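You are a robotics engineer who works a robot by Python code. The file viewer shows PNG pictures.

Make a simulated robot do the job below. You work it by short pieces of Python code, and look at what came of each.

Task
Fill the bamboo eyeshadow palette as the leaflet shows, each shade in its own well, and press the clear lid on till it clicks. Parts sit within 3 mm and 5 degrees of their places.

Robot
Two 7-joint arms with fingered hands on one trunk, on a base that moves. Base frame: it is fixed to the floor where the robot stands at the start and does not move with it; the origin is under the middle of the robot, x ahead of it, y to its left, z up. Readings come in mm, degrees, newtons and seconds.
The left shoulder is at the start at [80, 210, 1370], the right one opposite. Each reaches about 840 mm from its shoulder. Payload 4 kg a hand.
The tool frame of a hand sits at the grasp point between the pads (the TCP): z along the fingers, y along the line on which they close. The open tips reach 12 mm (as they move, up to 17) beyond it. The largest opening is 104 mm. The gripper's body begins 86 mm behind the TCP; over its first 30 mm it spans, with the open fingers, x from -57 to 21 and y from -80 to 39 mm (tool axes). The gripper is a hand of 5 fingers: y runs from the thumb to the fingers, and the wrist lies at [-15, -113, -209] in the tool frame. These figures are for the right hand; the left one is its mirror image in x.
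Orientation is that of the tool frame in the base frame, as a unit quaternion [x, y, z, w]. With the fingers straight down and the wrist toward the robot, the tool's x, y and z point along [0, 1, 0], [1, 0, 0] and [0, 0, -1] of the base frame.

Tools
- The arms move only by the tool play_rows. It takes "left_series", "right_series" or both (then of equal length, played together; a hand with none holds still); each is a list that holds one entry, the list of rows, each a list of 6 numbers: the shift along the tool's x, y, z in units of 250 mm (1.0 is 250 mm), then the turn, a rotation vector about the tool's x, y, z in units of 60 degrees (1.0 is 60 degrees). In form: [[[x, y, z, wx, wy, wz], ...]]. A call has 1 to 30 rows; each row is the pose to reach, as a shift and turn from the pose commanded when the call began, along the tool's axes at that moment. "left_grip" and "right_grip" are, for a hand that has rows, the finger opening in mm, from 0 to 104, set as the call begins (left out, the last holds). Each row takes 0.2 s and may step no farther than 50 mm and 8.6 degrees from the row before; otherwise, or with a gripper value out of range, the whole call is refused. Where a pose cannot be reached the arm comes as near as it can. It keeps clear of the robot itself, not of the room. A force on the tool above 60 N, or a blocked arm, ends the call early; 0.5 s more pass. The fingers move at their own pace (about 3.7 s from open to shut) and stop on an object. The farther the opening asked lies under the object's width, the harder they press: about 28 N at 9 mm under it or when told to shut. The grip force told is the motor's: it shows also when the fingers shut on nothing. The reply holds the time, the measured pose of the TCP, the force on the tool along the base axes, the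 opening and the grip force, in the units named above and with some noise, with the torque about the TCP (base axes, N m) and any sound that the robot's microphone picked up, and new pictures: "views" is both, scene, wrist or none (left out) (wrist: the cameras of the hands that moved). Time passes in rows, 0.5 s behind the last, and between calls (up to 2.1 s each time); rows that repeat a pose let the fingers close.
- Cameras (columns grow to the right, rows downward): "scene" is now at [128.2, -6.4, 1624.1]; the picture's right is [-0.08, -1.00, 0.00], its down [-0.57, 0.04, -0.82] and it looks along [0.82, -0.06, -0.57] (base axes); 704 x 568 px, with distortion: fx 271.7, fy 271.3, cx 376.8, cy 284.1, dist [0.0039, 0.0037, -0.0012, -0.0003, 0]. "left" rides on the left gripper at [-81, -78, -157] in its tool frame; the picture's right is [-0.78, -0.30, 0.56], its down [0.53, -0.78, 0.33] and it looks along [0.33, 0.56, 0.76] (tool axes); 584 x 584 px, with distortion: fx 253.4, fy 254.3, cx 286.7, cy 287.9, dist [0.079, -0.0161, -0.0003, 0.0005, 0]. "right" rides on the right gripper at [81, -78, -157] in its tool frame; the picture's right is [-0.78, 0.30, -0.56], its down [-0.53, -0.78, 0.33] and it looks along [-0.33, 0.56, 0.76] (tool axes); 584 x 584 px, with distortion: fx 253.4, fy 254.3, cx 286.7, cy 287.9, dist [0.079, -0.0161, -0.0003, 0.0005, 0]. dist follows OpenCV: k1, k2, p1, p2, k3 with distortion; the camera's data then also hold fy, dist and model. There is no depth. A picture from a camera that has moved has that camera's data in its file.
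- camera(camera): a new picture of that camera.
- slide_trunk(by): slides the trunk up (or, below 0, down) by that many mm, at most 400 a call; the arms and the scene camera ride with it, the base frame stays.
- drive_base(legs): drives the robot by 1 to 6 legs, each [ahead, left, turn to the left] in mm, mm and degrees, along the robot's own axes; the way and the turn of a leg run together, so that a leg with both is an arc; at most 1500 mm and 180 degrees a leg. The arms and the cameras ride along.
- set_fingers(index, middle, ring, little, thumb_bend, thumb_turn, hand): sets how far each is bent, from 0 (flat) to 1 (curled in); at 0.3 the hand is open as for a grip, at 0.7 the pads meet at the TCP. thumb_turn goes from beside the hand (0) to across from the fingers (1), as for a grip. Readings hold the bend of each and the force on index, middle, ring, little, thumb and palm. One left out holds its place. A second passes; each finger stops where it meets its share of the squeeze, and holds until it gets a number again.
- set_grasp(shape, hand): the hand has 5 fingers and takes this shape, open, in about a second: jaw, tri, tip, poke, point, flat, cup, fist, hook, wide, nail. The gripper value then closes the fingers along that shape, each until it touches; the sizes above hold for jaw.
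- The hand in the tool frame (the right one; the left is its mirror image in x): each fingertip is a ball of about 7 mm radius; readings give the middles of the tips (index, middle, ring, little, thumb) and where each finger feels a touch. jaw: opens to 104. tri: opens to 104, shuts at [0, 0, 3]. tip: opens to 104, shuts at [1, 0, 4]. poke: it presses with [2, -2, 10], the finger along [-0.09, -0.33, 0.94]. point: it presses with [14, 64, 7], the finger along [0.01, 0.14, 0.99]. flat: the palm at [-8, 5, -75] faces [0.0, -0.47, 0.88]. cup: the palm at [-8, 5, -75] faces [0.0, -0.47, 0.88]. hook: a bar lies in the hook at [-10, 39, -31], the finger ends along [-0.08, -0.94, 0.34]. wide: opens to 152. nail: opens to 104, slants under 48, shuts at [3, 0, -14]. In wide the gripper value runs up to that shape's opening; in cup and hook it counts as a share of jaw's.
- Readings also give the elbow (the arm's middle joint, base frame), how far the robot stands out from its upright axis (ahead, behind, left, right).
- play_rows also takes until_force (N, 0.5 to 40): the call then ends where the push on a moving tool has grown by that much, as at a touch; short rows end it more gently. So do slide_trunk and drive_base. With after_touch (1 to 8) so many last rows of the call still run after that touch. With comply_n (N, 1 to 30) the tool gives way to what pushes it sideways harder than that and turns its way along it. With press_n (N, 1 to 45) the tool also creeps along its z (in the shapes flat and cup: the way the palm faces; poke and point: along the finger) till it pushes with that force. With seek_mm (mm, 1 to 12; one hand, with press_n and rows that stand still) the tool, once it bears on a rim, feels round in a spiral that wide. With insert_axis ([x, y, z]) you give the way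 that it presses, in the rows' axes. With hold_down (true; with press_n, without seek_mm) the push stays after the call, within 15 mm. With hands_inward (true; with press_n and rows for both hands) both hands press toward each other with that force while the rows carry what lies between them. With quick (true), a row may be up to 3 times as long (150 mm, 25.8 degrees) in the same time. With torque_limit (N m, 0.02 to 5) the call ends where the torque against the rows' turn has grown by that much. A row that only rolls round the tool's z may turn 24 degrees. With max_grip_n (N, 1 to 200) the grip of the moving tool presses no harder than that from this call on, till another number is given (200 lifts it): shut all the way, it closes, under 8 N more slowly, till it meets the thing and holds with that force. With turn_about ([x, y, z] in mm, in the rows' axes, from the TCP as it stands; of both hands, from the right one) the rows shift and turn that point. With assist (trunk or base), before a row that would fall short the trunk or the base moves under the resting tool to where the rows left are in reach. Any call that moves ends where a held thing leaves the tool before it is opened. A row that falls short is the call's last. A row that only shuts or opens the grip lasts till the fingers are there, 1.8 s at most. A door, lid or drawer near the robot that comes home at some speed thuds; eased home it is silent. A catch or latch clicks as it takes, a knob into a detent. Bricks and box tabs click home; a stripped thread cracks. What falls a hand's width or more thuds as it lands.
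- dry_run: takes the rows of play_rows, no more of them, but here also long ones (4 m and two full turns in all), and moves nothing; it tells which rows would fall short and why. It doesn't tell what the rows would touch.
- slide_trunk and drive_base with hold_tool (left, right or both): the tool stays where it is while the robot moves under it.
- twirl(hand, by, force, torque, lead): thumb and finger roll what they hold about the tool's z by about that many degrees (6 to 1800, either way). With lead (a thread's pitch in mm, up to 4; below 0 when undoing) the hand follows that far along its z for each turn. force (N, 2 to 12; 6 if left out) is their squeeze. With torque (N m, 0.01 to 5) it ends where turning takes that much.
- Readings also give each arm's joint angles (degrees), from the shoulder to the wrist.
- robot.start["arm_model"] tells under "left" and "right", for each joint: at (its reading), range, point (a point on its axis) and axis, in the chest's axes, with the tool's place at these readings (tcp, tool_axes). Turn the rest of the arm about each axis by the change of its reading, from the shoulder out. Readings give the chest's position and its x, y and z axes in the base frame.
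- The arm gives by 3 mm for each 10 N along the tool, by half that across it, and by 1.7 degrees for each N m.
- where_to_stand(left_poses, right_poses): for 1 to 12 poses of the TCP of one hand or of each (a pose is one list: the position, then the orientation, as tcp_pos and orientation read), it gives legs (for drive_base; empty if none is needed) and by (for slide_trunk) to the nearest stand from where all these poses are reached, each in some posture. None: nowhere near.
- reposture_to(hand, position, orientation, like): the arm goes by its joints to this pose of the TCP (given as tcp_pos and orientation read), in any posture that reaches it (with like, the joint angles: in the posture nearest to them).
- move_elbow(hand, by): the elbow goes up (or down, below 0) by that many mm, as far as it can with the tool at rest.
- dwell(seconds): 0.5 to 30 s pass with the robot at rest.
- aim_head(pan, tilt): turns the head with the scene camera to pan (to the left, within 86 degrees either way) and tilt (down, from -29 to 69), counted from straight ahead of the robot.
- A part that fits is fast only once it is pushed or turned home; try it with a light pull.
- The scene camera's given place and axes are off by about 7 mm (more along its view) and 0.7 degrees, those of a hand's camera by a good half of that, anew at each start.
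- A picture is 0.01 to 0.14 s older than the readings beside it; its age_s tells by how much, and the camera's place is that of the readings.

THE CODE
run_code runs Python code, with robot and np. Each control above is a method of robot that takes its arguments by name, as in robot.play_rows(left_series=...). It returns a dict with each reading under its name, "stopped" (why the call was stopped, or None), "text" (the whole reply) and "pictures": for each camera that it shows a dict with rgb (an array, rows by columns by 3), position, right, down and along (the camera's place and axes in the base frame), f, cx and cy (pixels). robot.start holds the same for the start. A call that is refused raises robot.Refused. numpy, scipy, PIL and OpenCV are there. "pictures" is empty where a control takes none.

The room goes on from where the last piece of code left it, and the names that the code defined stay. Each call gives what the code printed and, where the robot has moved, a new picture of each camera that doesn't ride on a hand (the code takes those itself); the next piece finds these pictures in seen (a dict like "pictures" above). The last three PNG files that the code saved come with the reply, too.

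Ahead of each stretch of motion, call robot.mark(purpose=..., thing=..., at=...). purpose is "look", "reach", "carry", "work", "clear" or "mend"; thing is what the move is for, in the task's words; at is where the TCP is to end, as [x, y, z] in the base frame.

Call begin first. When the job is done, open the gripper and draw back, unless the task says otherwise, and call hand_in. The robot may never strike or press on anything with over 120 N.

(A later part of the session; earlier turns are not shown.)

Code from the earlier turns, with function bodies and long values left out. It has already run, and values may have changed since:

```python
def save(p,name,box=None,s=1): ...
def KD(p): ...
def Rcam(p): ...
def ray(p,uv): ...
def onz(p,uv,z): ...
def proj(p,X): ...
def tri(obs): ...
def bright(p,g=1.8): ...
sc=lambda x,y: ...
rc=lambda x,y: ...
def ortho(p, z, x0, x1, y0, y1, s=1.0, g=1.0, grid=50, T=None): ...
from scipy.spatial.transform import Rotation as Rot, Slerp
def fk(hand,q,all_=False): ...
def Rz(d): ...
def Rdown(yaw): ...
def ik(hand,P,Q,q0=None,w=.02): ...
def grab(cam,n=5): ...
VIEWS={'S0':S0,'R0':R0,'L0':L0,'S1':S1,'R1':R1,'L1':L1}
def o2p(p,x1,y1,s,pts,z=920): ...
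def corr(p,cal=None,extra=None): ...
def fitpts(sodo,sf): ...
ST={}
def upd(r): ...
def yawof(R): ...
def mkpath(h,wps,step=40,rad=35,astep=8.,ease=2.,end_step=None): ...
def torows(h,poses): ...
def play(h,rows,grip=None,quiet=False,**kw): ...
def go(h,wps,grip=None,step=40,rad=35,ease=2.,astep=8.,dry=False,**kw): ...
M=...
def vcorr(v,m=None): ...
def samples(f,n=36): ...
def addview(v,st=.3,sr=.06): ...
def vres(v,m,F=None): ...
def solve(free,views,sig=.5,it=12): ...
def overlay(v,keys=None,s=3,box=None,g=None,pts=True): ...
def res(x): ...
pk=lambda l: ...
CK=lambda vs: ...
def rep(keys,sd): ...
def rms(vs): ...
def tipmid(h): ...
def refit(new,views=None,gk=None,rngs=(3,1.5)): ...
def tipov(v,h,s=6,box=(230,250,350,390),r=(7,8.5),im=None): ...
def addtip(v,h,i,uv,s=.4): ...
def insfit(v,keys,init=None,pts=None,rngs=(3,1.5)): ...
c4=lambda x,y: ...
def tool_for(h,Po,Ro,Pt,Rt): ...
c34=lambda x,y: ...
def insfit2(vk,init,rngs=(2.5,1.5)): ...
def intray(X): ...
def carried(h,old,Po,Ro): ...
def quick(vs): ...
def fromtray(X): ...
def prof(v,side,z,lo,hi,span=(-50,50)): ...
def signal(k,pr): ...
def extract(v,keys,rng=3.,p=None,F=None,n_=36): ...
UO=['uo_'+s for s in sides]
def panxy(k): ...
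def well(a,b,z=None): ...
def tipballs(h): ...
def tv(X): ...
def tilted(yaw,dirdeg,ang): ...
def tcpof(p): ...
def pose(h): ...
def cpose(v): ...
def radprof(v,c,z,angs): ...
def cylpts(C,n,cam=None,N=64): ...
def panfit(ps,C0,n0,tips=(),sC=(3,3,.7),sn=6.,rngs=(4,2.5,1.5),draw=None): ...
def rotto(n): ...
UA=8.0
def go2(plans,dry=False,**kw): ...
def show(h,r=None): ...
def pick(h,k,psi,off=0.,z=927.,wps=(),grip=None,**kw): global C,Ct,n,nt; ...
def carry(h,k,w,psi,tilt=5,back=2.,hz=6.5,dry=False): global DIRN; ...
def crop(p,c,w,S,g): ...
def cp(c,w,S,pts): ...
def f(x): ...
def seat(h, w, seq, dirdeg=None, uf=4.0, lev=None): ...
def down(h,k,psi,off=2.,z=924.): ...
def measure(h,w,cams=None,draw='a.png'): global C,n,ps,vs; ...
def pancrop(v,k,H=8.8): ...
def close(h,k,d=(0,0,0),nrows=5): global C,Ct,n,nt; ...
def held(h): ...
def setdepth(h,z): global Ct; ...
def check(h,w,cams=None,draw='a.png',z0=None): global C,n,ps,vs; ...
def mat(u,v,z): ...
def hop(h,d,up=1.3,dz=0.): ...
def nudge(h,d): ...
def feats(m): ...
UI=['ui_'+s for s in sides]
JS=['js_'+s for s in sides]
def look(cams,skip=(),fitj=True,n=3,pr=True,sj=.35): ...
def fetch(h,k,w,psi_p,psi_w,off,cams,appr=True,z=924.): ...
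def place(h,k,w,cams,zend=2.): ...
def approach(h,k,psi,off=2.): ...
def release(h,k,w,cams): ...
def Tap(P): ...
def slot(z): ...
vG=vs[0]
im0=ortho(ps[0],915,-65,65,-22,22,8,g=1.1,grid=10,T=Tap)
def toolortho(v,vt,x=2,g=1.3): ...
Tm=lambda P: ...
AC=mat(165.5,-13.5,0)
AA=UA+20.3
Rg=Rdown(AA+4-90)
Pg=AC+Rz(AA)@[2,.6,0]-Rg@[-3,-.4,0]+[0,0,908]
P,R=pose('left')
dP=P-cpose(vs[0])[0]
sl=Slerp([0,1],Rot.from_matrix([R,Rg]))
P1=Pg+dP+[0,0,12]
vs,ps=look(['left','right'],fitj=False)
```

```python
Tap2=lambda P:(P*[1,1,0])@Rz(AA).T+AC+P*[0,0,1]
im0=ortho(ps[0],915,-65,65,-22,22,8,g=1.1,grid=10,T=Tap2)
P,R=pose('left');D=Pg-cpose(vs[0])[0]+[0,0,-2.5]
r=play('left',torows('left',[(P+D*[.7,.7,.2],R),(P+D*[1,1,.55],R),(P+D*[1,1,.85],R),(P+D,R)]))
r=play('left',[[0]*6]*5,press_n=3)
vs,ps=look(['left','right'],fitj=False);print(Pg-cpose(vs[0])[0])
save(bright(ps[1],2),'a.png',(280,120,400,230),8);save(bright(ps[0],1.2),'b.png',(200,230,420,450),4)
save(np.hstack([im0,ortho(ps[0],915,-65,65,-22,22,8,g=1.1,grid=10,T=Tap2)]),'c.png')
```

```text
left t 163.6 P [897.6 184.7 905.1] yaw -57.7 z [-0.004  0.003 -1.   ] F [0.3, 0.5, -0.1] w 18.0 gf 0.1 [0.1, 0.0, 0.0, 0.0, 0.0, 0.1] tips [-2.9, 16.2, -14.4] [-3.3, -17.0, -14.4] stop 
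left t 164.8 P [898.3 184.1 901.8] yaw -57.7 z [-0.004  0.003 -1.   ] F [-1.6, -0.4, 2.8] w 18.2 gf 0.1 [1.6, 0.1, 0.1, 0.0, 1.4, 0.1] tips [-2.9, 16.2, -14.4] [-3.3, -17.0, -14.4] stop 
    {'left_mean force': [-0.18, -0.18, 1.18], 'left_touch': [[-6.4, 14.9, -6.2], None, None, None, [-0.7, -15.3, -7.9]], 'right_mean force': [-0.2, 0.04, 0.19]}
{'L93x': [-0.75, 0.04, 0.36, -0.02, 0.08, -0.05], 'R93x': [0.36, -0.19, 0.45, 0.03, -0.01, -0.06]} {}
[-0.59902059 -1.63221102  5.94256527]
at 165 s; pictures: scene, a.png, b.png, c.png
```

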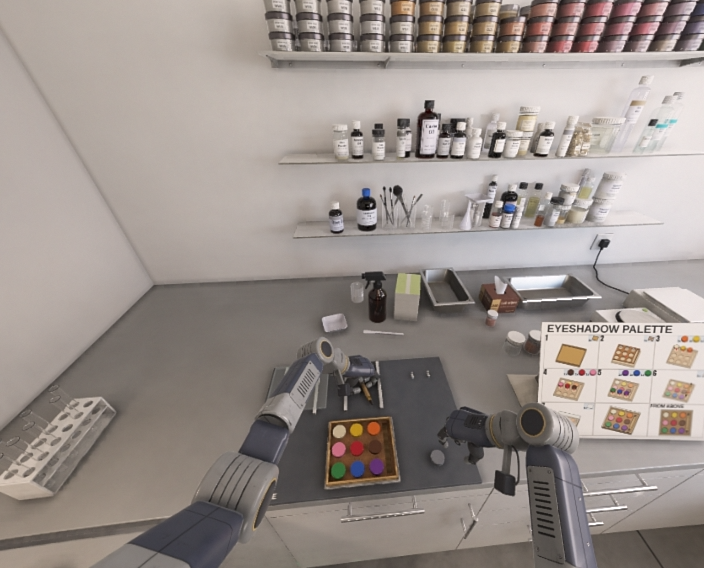

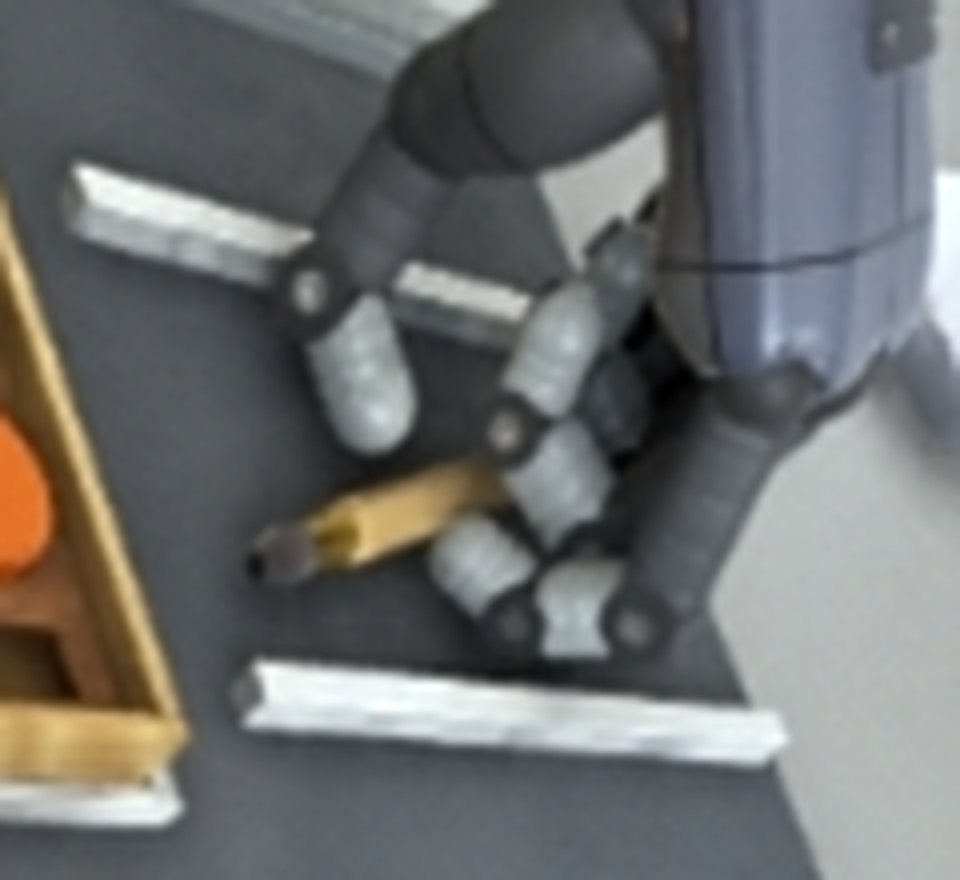

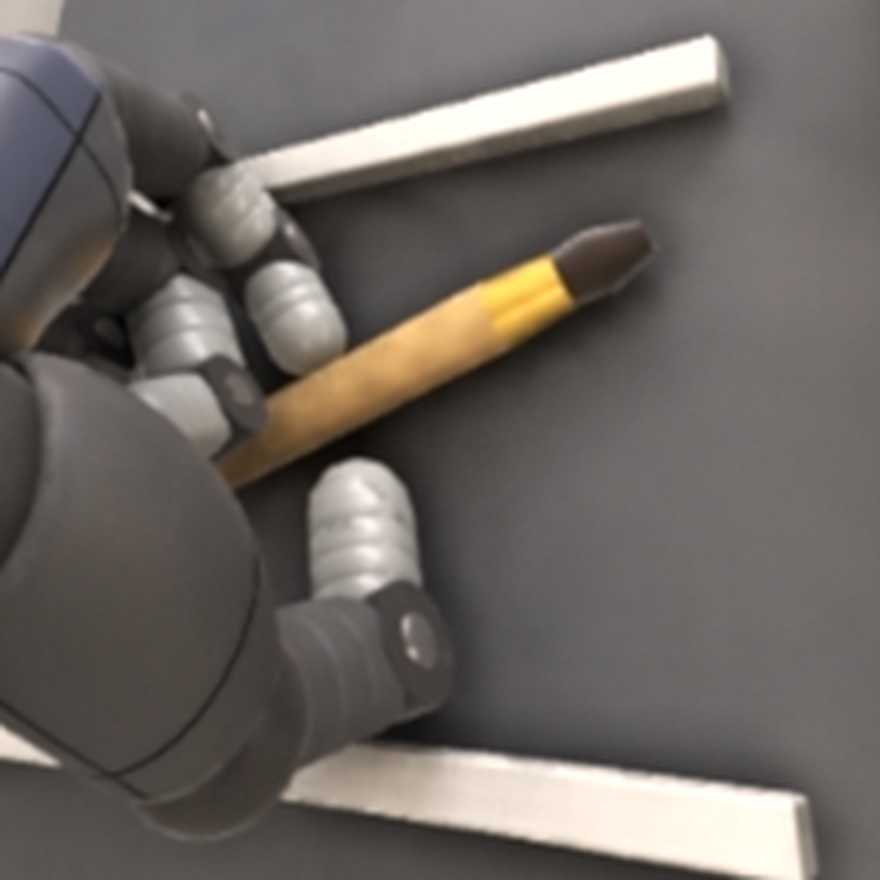

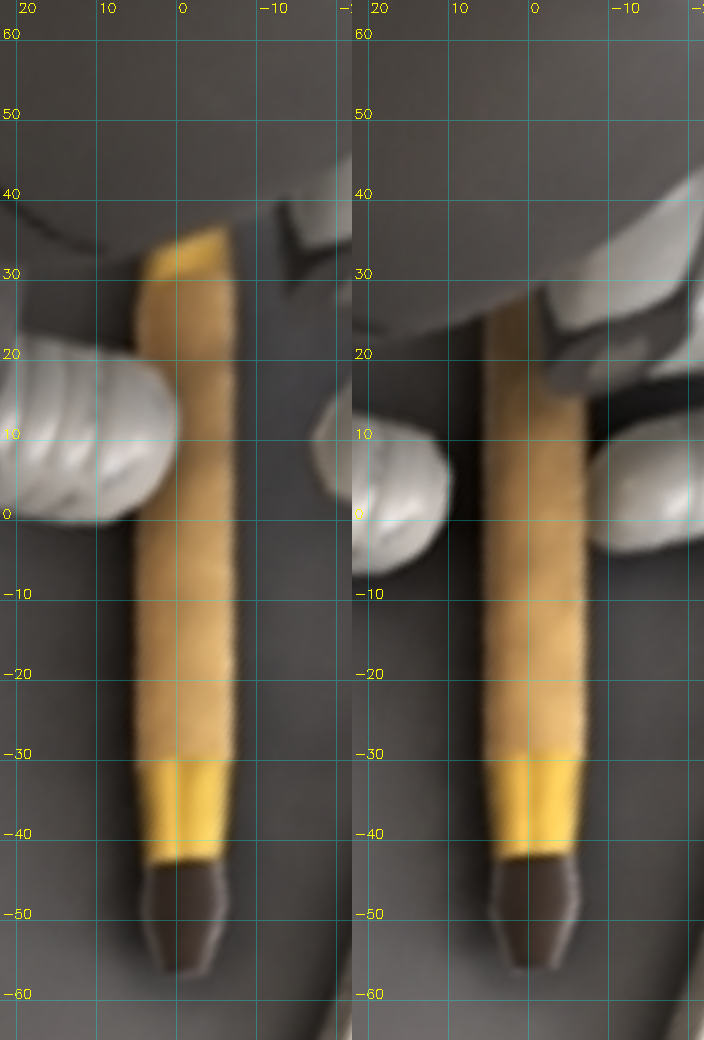

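```python
r=play('left',[[0]*6]*5,grip=0,press_n=3,max_grip_n=5)
vs,ps=look(['left'],fitj=False);vG=vs[0];im0=ortho(ps[0],915,-65,65,-22,22,8,g=1.1,grid=10,T=Tap2)
P,R=pose('left');robot.mark(purpose='carry',thing='applicator brush',at=(P+[0,0,25]).round().tolist())
r=play('left',torows('left',[(P+[0,0,z],R) for z in(3,9,17,25)]))
vs,ps=look(['left','right'],fitj=False);save(bright(ps[1],2),'a.png',(280,110,400,220),8);save(im0,'b.png')
save(np.hstack([crop(VIEWS[v],(315,325),60,5,1.2) for v in(vG,vs[0])]),'c.png')
```

```text
left t 166.9 P [896.8 183.9 902.3] yaw -57.7 z [ 0.    -0.003 -1.   ] F [2.0, -1.3, 3.2] w 7.4 gf 5.5 [6.3, 0.0, 0.1, 0.1, 3.1, 0.1] tips [-4.0, 9.0, -14.4] [-3.6, -12.2, -14.9] stop 
    {'left_mean force': [1.63, -1.03, 2.98], 'left_touch': [[-4.6, 9.0, -10.4], None, None, None, [-2.8, -6.4, -14.3]], 'right_mean force': [0.06, 0.09, -0.23]}
{'L94x': [0.01, -0.04, 0.02, -0.0, 0.0, 0.0]} {}
left t 168.1 P [897.1 183.9 925.7] yaw -57.7 z [-0.003  0.001 -1.   ] F [0.7, -0.2, -0.4] w 6.4 gf 4.6 [3.6, 0.0, 0.0, 0.0, 3.4, 0.1] tips [-4.0, 9.0, -14.4] [-3.6, -12.2, -14.9] stop 
    {'left_touch': [[-4.3, 3.7, -12.9], None, None, None, [-3.2, -6.6, -12.1]]}
{'L95x': [-0.1, 0.32, 0.71, -0.02, 0.03, -0.01], 'R95x': [0.51, -0.2, 0.34, 0.03, 0.0, -0.04]} {}
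at 168 s; pictures: scene, a.png, b.png, c.png
```

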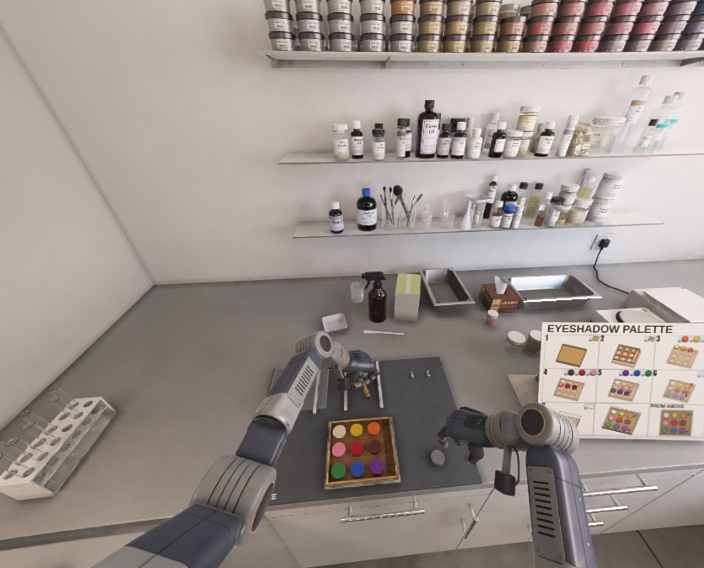

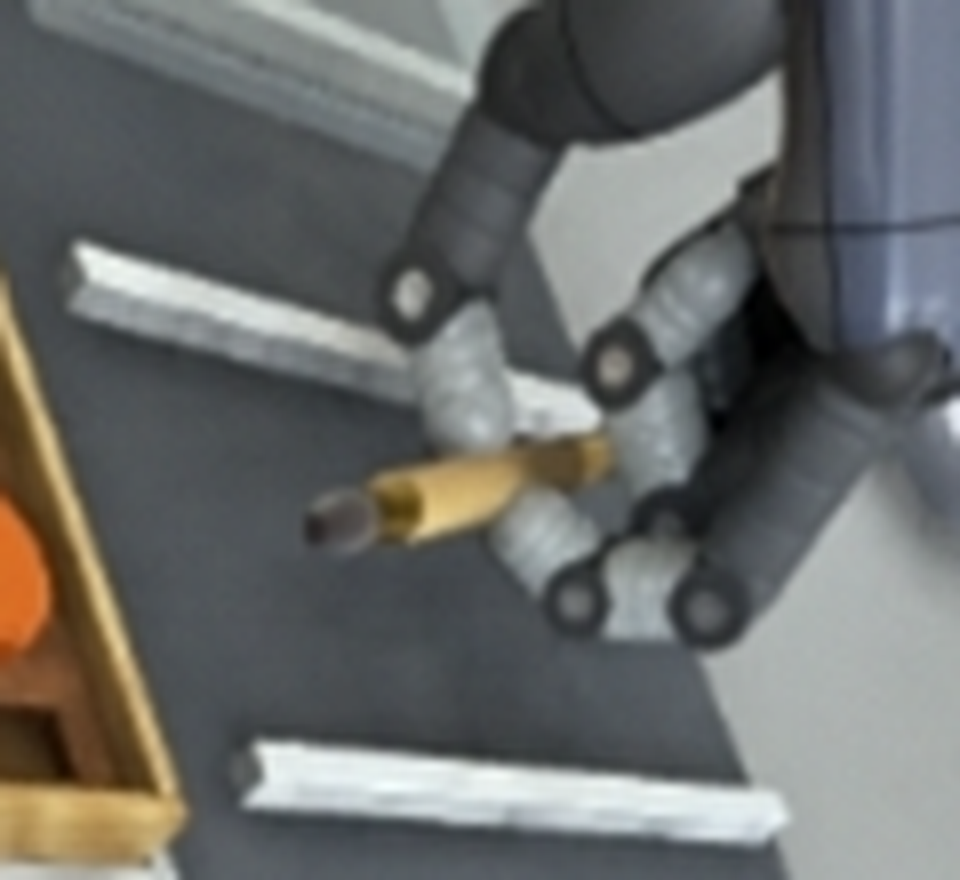

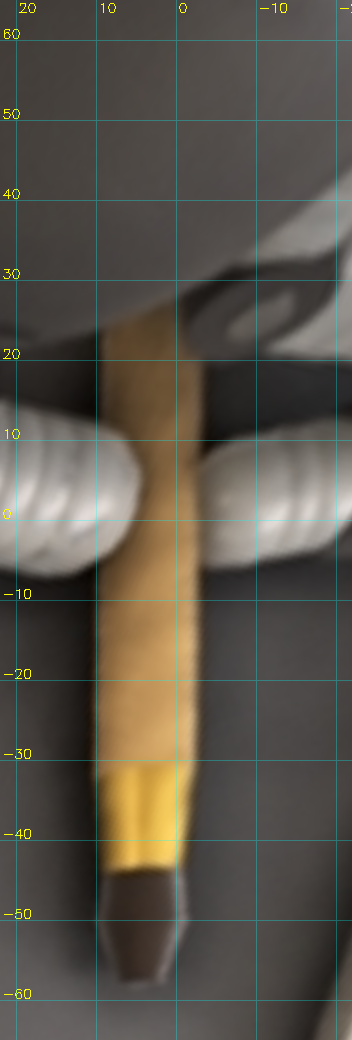

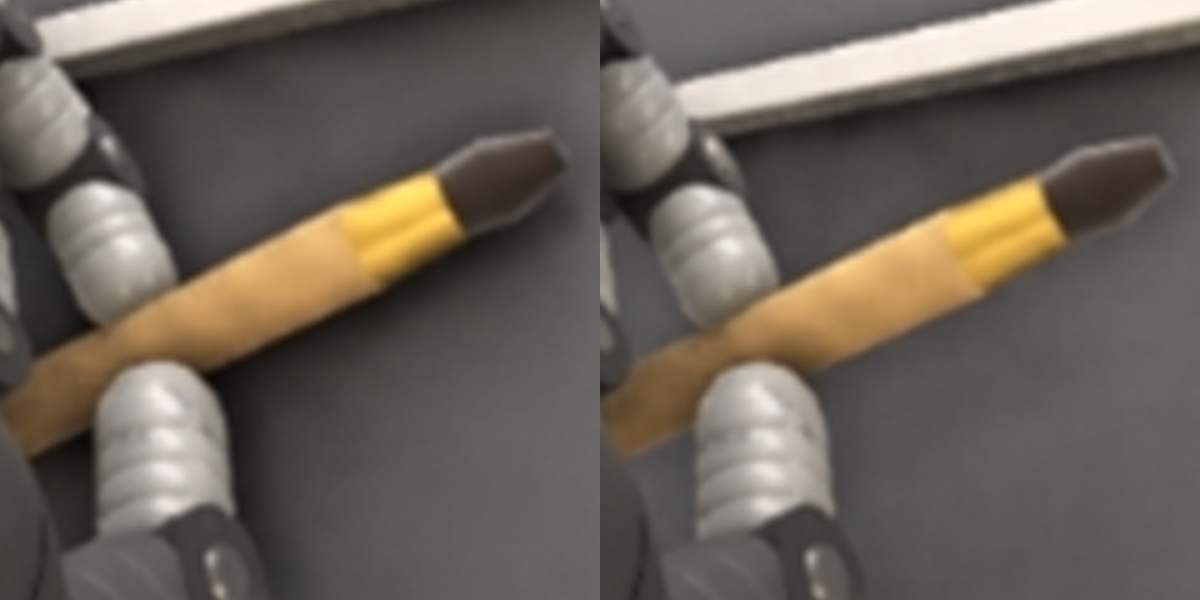

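```python
P,R=cpose(vG);Aw=Tap2(np.array([[-1.8,3.5,915.]]))[0];At=R.T@(Aw-P);Adt=R.T@(Rz(AA-2.3)@[1,0,0]);print(At,Adt)
Rt=Rz(M['ja']-180-(AA-2.3))@R;Pt=slot(937)-Rt@At;P,R=pose('left')
wp=[((P+Pt)/2+[0,0,24],Slerp([0,1],Rot.from_matrix([R,Rt]))(.5).as_matrix()),(Pt,Rt)];d=go('left',wp,dry=True,rad=100);print(d)
def apview(z=None):
    global vs,ps,Aw
    vs,ps=look(['left','right','scene'],n=5)
    P,R=cpose(vs[0]);Aw=P+R@At;print('rigid',tv(Aw-slot(0)).round(2),np.degrees(tv(R@Adt)[1:]).round(2))
    Tsl=lambda P:(P*[1,1,0])@Rz(M['ja']-180).T+slot(0)+P*[0,0,1]
    save(np.hstack([ortho(p,z or Aw[2],-68,68,-22,22,8,g=g,grid=10,T=Tsl) for p,g in zip(ps,(1.1,2,1.2))]),'a.png')
    save(overlay(vs[0],JS+UI+UO,4,(220,230,470,460),g=1.2),'b.png');save(overlay(vs[1],JS+UI+UO,8,(170,120,330,240),g=2),'c.png')
if d[1].startswith('every'):
    robot.mark(purpose='carry',thing='applicator brush',at=(Pt-[0,0,6]).round().tolist())
    r=go('left',wp,rad=100,step=26,astep=5,ease=3);apview()
```

```text
[ -7.43854347  -2.35569672 -12.68208258] [ 0.99400632  0.10931504 -0.00128578]
(7, 'every row is in reach\nleft fingertips at the last pose, as now bent (base frame): [[741.0, 99.0, 939.0], [750.0, 114.0, 982.0], [765.0, 120.0, 989.0], [777.0, 124.0, 994.0], [737.0, 119.0, 940.0]]')
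left t 170.4 P [741.4 107.5 923.8] yaw -75.7 z [ 0.004 -0.005 -1.   ] F [0.0, 0.8, 0.4] w 6.1 gf 4.8 [3.9, 0.0, 0.0, 0.0, 3.8, 0.0] tips [-4.0, 9.0, -14.4] [-3.6, -12.2, -14.9] stop 
    {'left_touch': [[-4.5, 4.8, -13.1], None, None, None, [-3.7, -6.0, -13.1]]}
{'L96x': [0.71, 0.12, 0.21, 0.11, -0.08, 0.18], 'R96x': [0.69, -1.11, 0.71, -0.01, -0.02, -0.09], 'S96x': [0.01, 0.07, -0.12, -0.03, 0.02, 0.06]} {'jx': 724.76, 'jy': 179.67, 'ja': 188.07, 'ux': 725.73, 'uy': 170.07, 'ua': 8.04}
rigid [-1.5000e-01  6.1000e-01  9.3672e+02] [0.16 0.33]
at 170 s; pictures: scene, a.png, b.png, c.png
```

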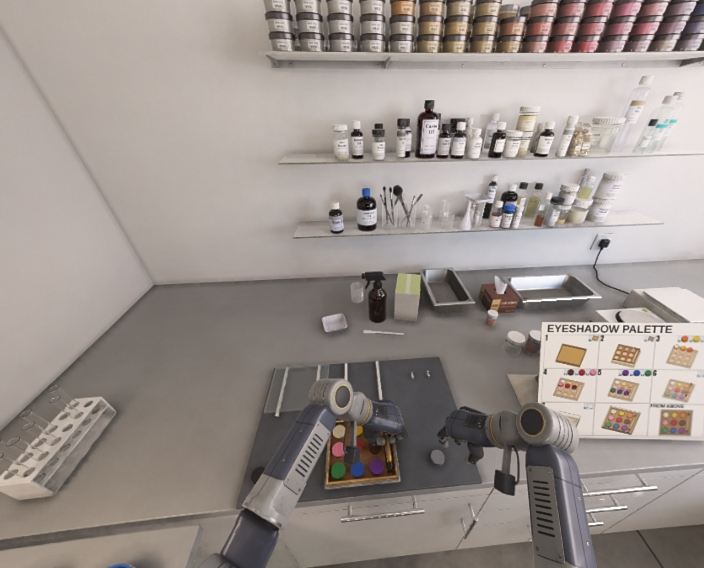

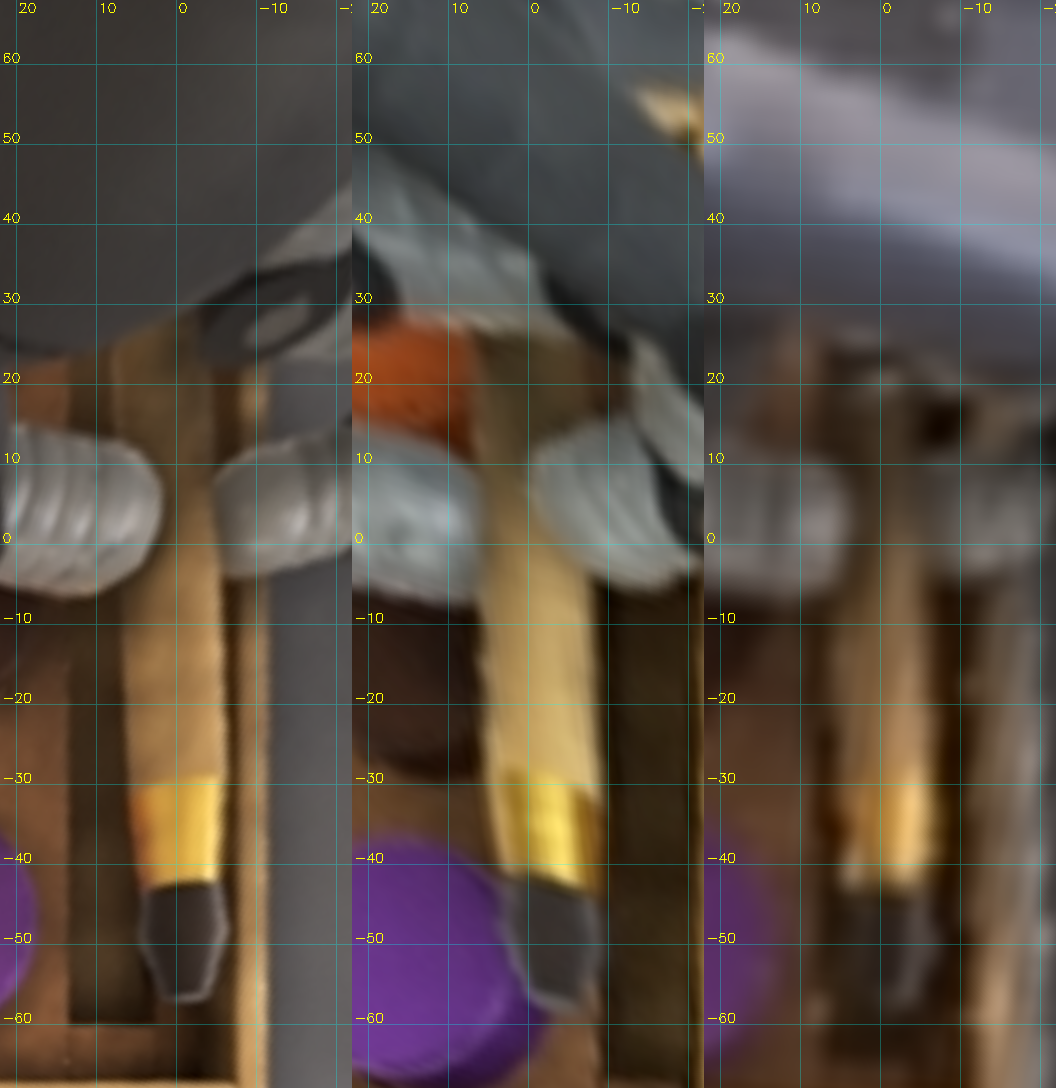

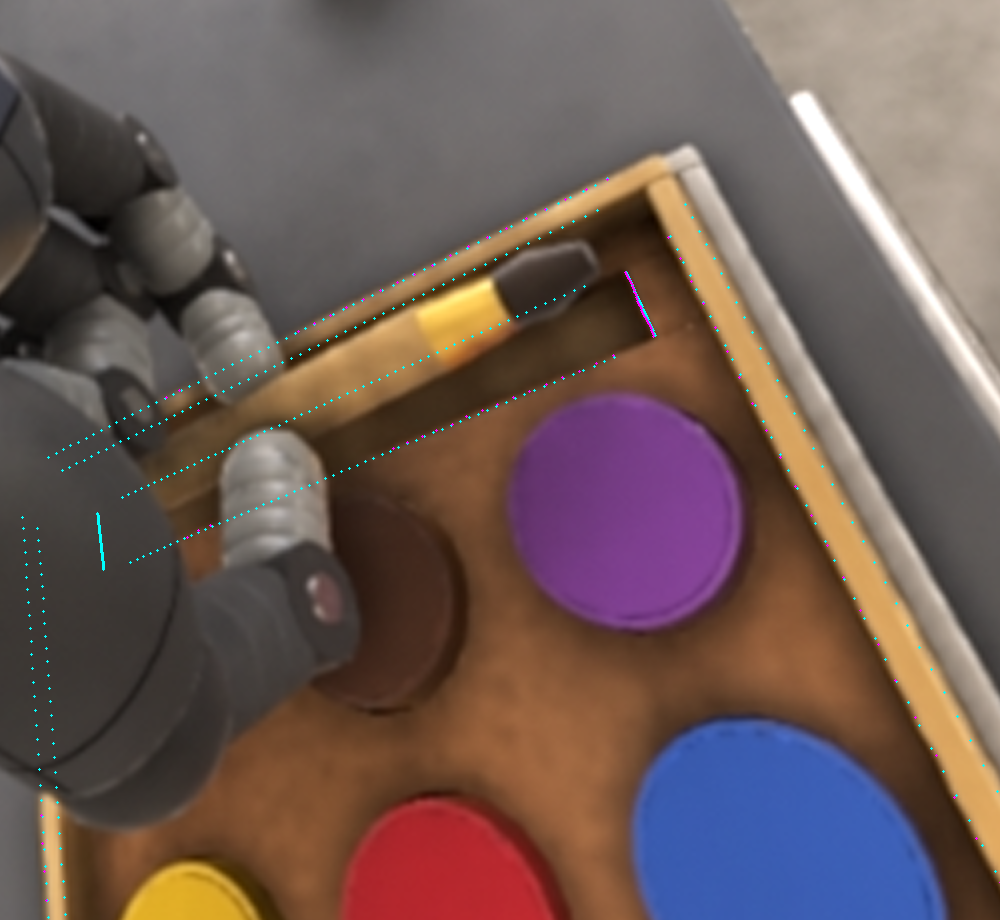

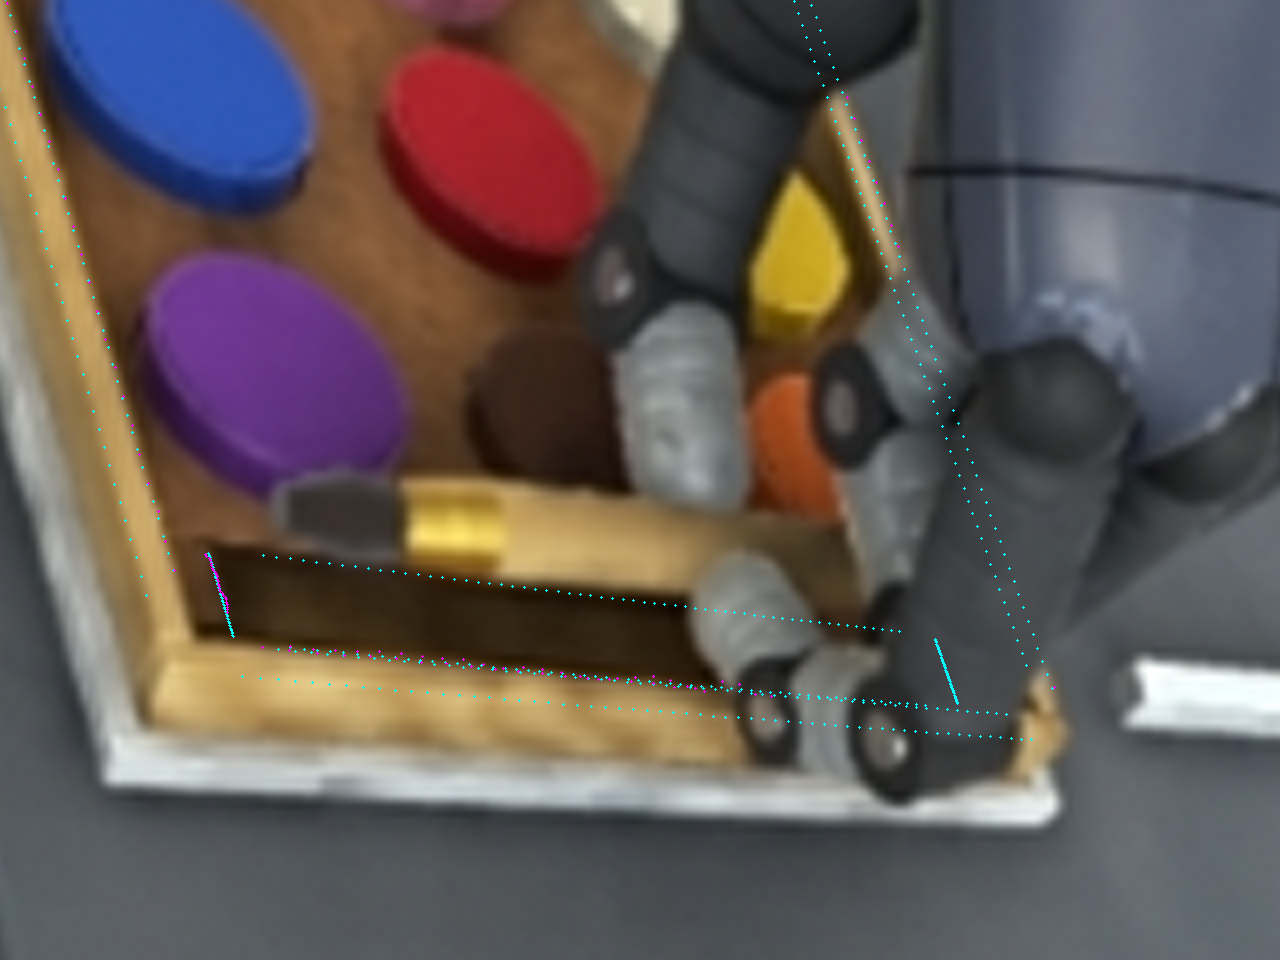

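```python
import inspect
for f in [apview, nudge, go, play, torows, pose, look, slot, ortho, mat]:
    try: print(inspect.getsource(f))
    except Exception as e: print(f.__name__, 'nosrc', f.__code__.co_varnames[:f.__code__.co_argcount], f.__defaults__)
print(M)
print(At, Adt, Aw)
print(ST['text'] if 'text' in ST else ST.keys())
apview(936.0)
```

```text
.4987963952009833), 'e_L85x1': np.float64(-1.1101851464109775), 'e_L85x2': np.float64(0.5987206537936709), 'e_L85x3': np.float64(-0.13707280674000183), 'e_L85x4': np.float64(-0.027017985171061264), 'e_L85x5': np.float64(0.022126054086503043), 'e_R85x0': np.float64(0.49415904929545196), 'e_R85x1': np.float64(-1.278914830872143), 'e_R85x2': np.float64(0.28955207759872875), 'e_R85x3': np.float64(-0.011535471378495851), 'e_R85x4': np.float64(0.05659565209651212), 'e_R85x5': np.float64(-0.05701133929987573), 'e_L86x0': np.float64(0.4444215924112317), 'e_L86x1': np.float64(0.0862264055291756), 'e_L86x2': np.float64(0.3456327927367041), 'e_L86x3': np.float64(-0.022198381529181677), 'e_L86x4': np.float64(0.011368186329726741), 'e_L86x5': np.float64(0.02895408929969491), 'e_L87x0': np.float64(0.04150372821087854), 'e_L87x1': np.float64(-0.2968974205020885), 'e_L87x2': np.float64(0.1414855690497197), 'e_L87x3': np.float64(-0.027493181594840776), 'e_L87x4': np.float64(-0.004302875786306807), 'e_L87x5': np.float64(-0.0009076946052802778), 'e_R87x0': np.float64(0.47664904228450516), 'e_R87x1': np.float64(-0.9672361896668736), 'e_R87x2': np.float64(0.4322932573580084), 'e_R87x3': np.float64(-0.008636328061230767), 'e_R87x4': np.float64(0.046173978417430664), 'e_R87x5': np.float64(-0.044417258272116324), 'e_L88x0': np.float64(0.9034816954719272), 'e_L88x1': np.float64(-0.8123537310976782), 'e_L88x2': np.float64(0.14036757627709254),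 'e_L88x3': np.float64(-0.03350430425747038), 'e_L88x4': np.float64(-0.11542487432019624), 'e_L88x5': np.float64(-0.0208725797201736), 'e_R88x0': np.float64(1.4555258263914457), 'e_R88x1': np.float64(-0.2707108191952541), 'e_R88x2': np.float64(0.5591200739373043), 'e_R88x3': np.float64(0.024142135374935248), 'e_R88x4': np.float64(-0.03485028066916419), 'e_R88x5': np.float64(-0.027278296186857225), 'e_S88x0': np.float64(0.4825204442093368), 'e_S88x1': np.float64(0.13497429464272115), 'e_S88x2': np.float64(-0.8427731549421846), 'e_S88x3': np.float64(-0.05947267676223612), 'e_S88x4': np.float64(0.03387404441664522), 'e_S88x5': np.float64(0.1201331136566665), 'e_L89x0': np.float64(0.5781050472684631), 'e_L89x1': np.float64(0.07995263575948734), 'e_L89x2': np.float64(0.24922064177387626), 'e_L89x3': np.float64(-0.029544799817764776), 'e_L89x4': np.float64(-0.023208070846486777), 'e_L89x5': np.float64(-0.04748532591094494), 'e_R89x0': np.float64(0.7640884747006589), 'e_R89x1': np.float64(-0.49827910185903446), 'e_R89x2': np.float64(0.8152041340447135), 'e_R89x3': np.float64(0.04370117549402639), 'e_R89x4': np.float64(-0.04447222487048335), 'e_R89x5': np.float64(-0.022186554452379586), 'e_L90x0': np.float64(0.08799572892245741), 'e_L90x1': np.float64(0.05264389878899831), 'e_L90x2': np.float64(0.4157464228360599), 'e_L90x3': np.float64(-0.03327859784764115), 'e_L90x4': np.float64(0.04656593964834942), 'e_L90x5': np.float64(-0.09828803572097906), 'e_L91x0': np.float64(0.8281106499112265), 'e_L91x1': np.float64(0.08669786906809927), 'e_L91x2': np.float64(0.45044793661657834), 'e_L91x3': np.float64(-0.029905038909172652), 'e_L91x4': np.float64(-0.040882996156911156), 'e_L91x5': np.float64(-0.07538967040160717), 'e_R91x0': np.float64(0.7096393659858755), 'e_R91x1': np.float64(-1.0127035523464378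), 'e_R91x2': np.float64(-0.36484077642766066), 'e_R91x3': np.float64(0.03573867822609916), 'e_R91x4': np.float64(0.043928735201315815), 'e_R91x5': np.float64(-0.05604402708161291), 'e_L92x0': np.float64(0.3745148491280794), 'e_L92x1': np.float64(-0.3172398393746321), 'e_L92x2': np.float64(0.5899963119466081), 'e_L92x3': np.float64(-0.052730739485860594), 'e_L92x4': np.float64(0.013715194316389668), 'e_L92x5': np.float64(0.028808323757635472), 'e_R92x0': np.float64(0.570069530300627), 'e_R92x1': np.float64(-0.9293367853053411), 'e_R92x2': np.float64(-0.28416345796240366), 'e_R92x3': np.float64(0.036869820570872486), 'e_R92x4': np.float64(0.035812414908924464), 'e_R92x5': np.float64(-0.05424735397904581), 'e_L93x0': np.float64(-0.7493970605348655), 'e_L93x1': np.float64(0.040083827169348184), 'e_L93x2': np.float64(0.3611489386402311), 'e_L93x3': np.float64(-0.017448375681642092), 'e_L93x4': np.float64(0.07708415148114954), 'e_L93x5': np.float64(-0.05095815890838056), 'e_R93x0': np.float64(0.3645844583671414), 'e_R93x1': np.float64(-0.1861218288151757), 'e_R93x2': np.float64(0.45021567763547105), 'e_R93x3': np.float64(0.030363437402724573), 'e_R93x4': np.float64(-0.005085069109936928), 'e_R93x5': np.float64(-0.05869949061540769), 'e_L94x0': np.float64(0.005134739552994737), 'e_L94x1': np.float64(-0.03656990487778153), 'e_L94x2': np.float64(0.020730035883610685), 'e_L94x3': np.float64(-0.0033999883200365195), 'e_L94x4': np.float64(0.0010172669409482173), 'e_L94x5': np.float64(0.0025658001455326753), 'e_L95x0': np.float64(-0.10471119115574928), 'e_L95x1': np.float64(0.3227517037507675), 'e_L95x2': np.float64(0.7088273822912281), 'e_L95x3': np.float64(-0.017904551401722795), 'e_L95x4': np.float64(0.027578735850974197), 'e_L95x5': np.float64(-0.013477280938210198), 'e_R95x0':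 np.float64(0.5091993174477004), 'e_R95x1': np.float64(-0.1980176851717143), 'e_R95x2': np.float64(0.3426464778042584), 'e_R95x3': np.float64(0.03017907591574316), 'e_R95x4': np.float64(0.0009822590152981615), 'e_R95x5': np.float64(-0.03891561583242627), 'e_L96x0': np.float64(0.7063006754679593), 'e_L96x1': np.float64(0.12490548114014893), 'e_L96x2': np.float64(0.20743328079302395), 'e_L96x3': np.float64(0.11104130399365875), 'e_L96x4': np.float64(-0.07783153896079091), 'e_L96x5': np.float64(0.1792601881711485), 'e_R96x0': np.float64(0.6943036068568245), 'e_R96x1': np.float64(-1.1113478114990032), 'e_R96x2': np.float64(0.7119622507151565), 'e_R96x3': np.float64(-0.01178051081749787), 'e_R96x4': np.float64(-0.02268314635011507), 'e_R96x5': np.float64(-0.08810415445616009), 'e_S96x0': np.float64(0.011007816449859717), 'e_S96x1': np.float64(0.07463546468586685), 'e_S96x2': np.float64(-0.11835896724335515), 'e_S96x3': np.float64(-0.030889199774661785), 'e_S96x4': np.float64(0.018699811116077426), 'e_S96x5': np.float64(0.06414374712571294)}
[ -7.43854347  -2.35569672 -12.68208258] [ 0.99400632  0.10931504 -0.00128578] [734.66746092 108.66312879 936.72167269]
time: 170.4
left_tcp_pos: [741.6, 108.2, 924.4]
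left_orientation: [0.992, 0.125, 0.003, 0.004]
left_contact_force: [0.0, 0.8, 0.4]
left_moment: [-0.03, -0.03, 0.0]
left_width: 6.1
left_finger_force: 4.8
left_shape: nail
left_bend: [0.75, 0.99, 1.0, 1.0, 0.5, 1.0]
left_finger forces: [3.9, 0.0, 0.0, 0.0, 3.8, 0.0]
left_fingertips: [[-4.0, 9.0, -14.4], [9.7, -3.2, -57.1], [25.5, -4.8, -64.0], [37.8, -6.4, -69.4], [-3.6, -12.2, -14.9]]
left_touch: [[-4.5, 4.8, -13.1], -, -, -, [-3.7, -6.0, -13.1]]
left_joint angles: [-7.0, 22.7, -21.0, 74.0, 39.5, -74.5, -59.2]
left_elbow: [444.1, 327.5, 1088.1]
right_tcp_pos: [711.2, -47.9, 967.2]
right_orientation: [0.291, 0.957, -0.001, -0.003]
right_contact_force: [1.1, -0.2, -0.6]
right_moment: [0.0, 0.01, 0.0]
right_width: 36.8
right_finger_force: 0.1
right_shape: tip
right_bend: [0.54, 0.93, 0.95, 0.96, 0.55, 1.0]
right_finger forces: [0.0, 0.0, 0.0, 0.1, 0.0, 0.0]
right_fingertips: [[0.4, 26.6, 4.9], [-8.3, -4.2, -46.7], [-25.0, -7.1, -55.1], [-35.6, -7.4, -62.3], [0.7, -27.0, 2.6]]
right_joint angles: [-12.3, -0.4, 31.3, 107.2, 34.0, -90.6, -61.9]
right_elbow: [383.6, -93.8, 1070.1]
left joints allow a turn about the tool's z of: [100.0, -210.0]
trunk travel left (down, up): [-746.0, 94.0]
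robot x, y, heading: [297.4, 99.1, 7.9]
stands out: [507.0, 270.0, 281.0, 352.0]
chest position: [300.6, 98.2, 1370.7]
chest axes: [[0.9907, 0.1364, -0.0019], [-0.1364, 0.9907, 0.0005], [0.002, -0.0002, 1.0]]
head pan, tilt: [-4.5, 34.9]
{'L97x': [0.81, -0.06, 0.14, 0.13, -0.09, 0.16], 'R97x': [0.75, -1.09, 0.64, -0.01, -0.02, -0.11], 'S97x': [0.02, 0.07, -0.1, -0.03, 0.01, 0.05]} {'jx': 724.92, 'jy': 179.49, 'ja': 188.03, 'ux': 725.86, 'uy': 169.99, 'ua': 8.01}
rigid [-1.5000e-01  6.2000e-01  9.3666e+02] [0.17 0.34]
at 170 s; pictures: a.png, b.png, c.png
```

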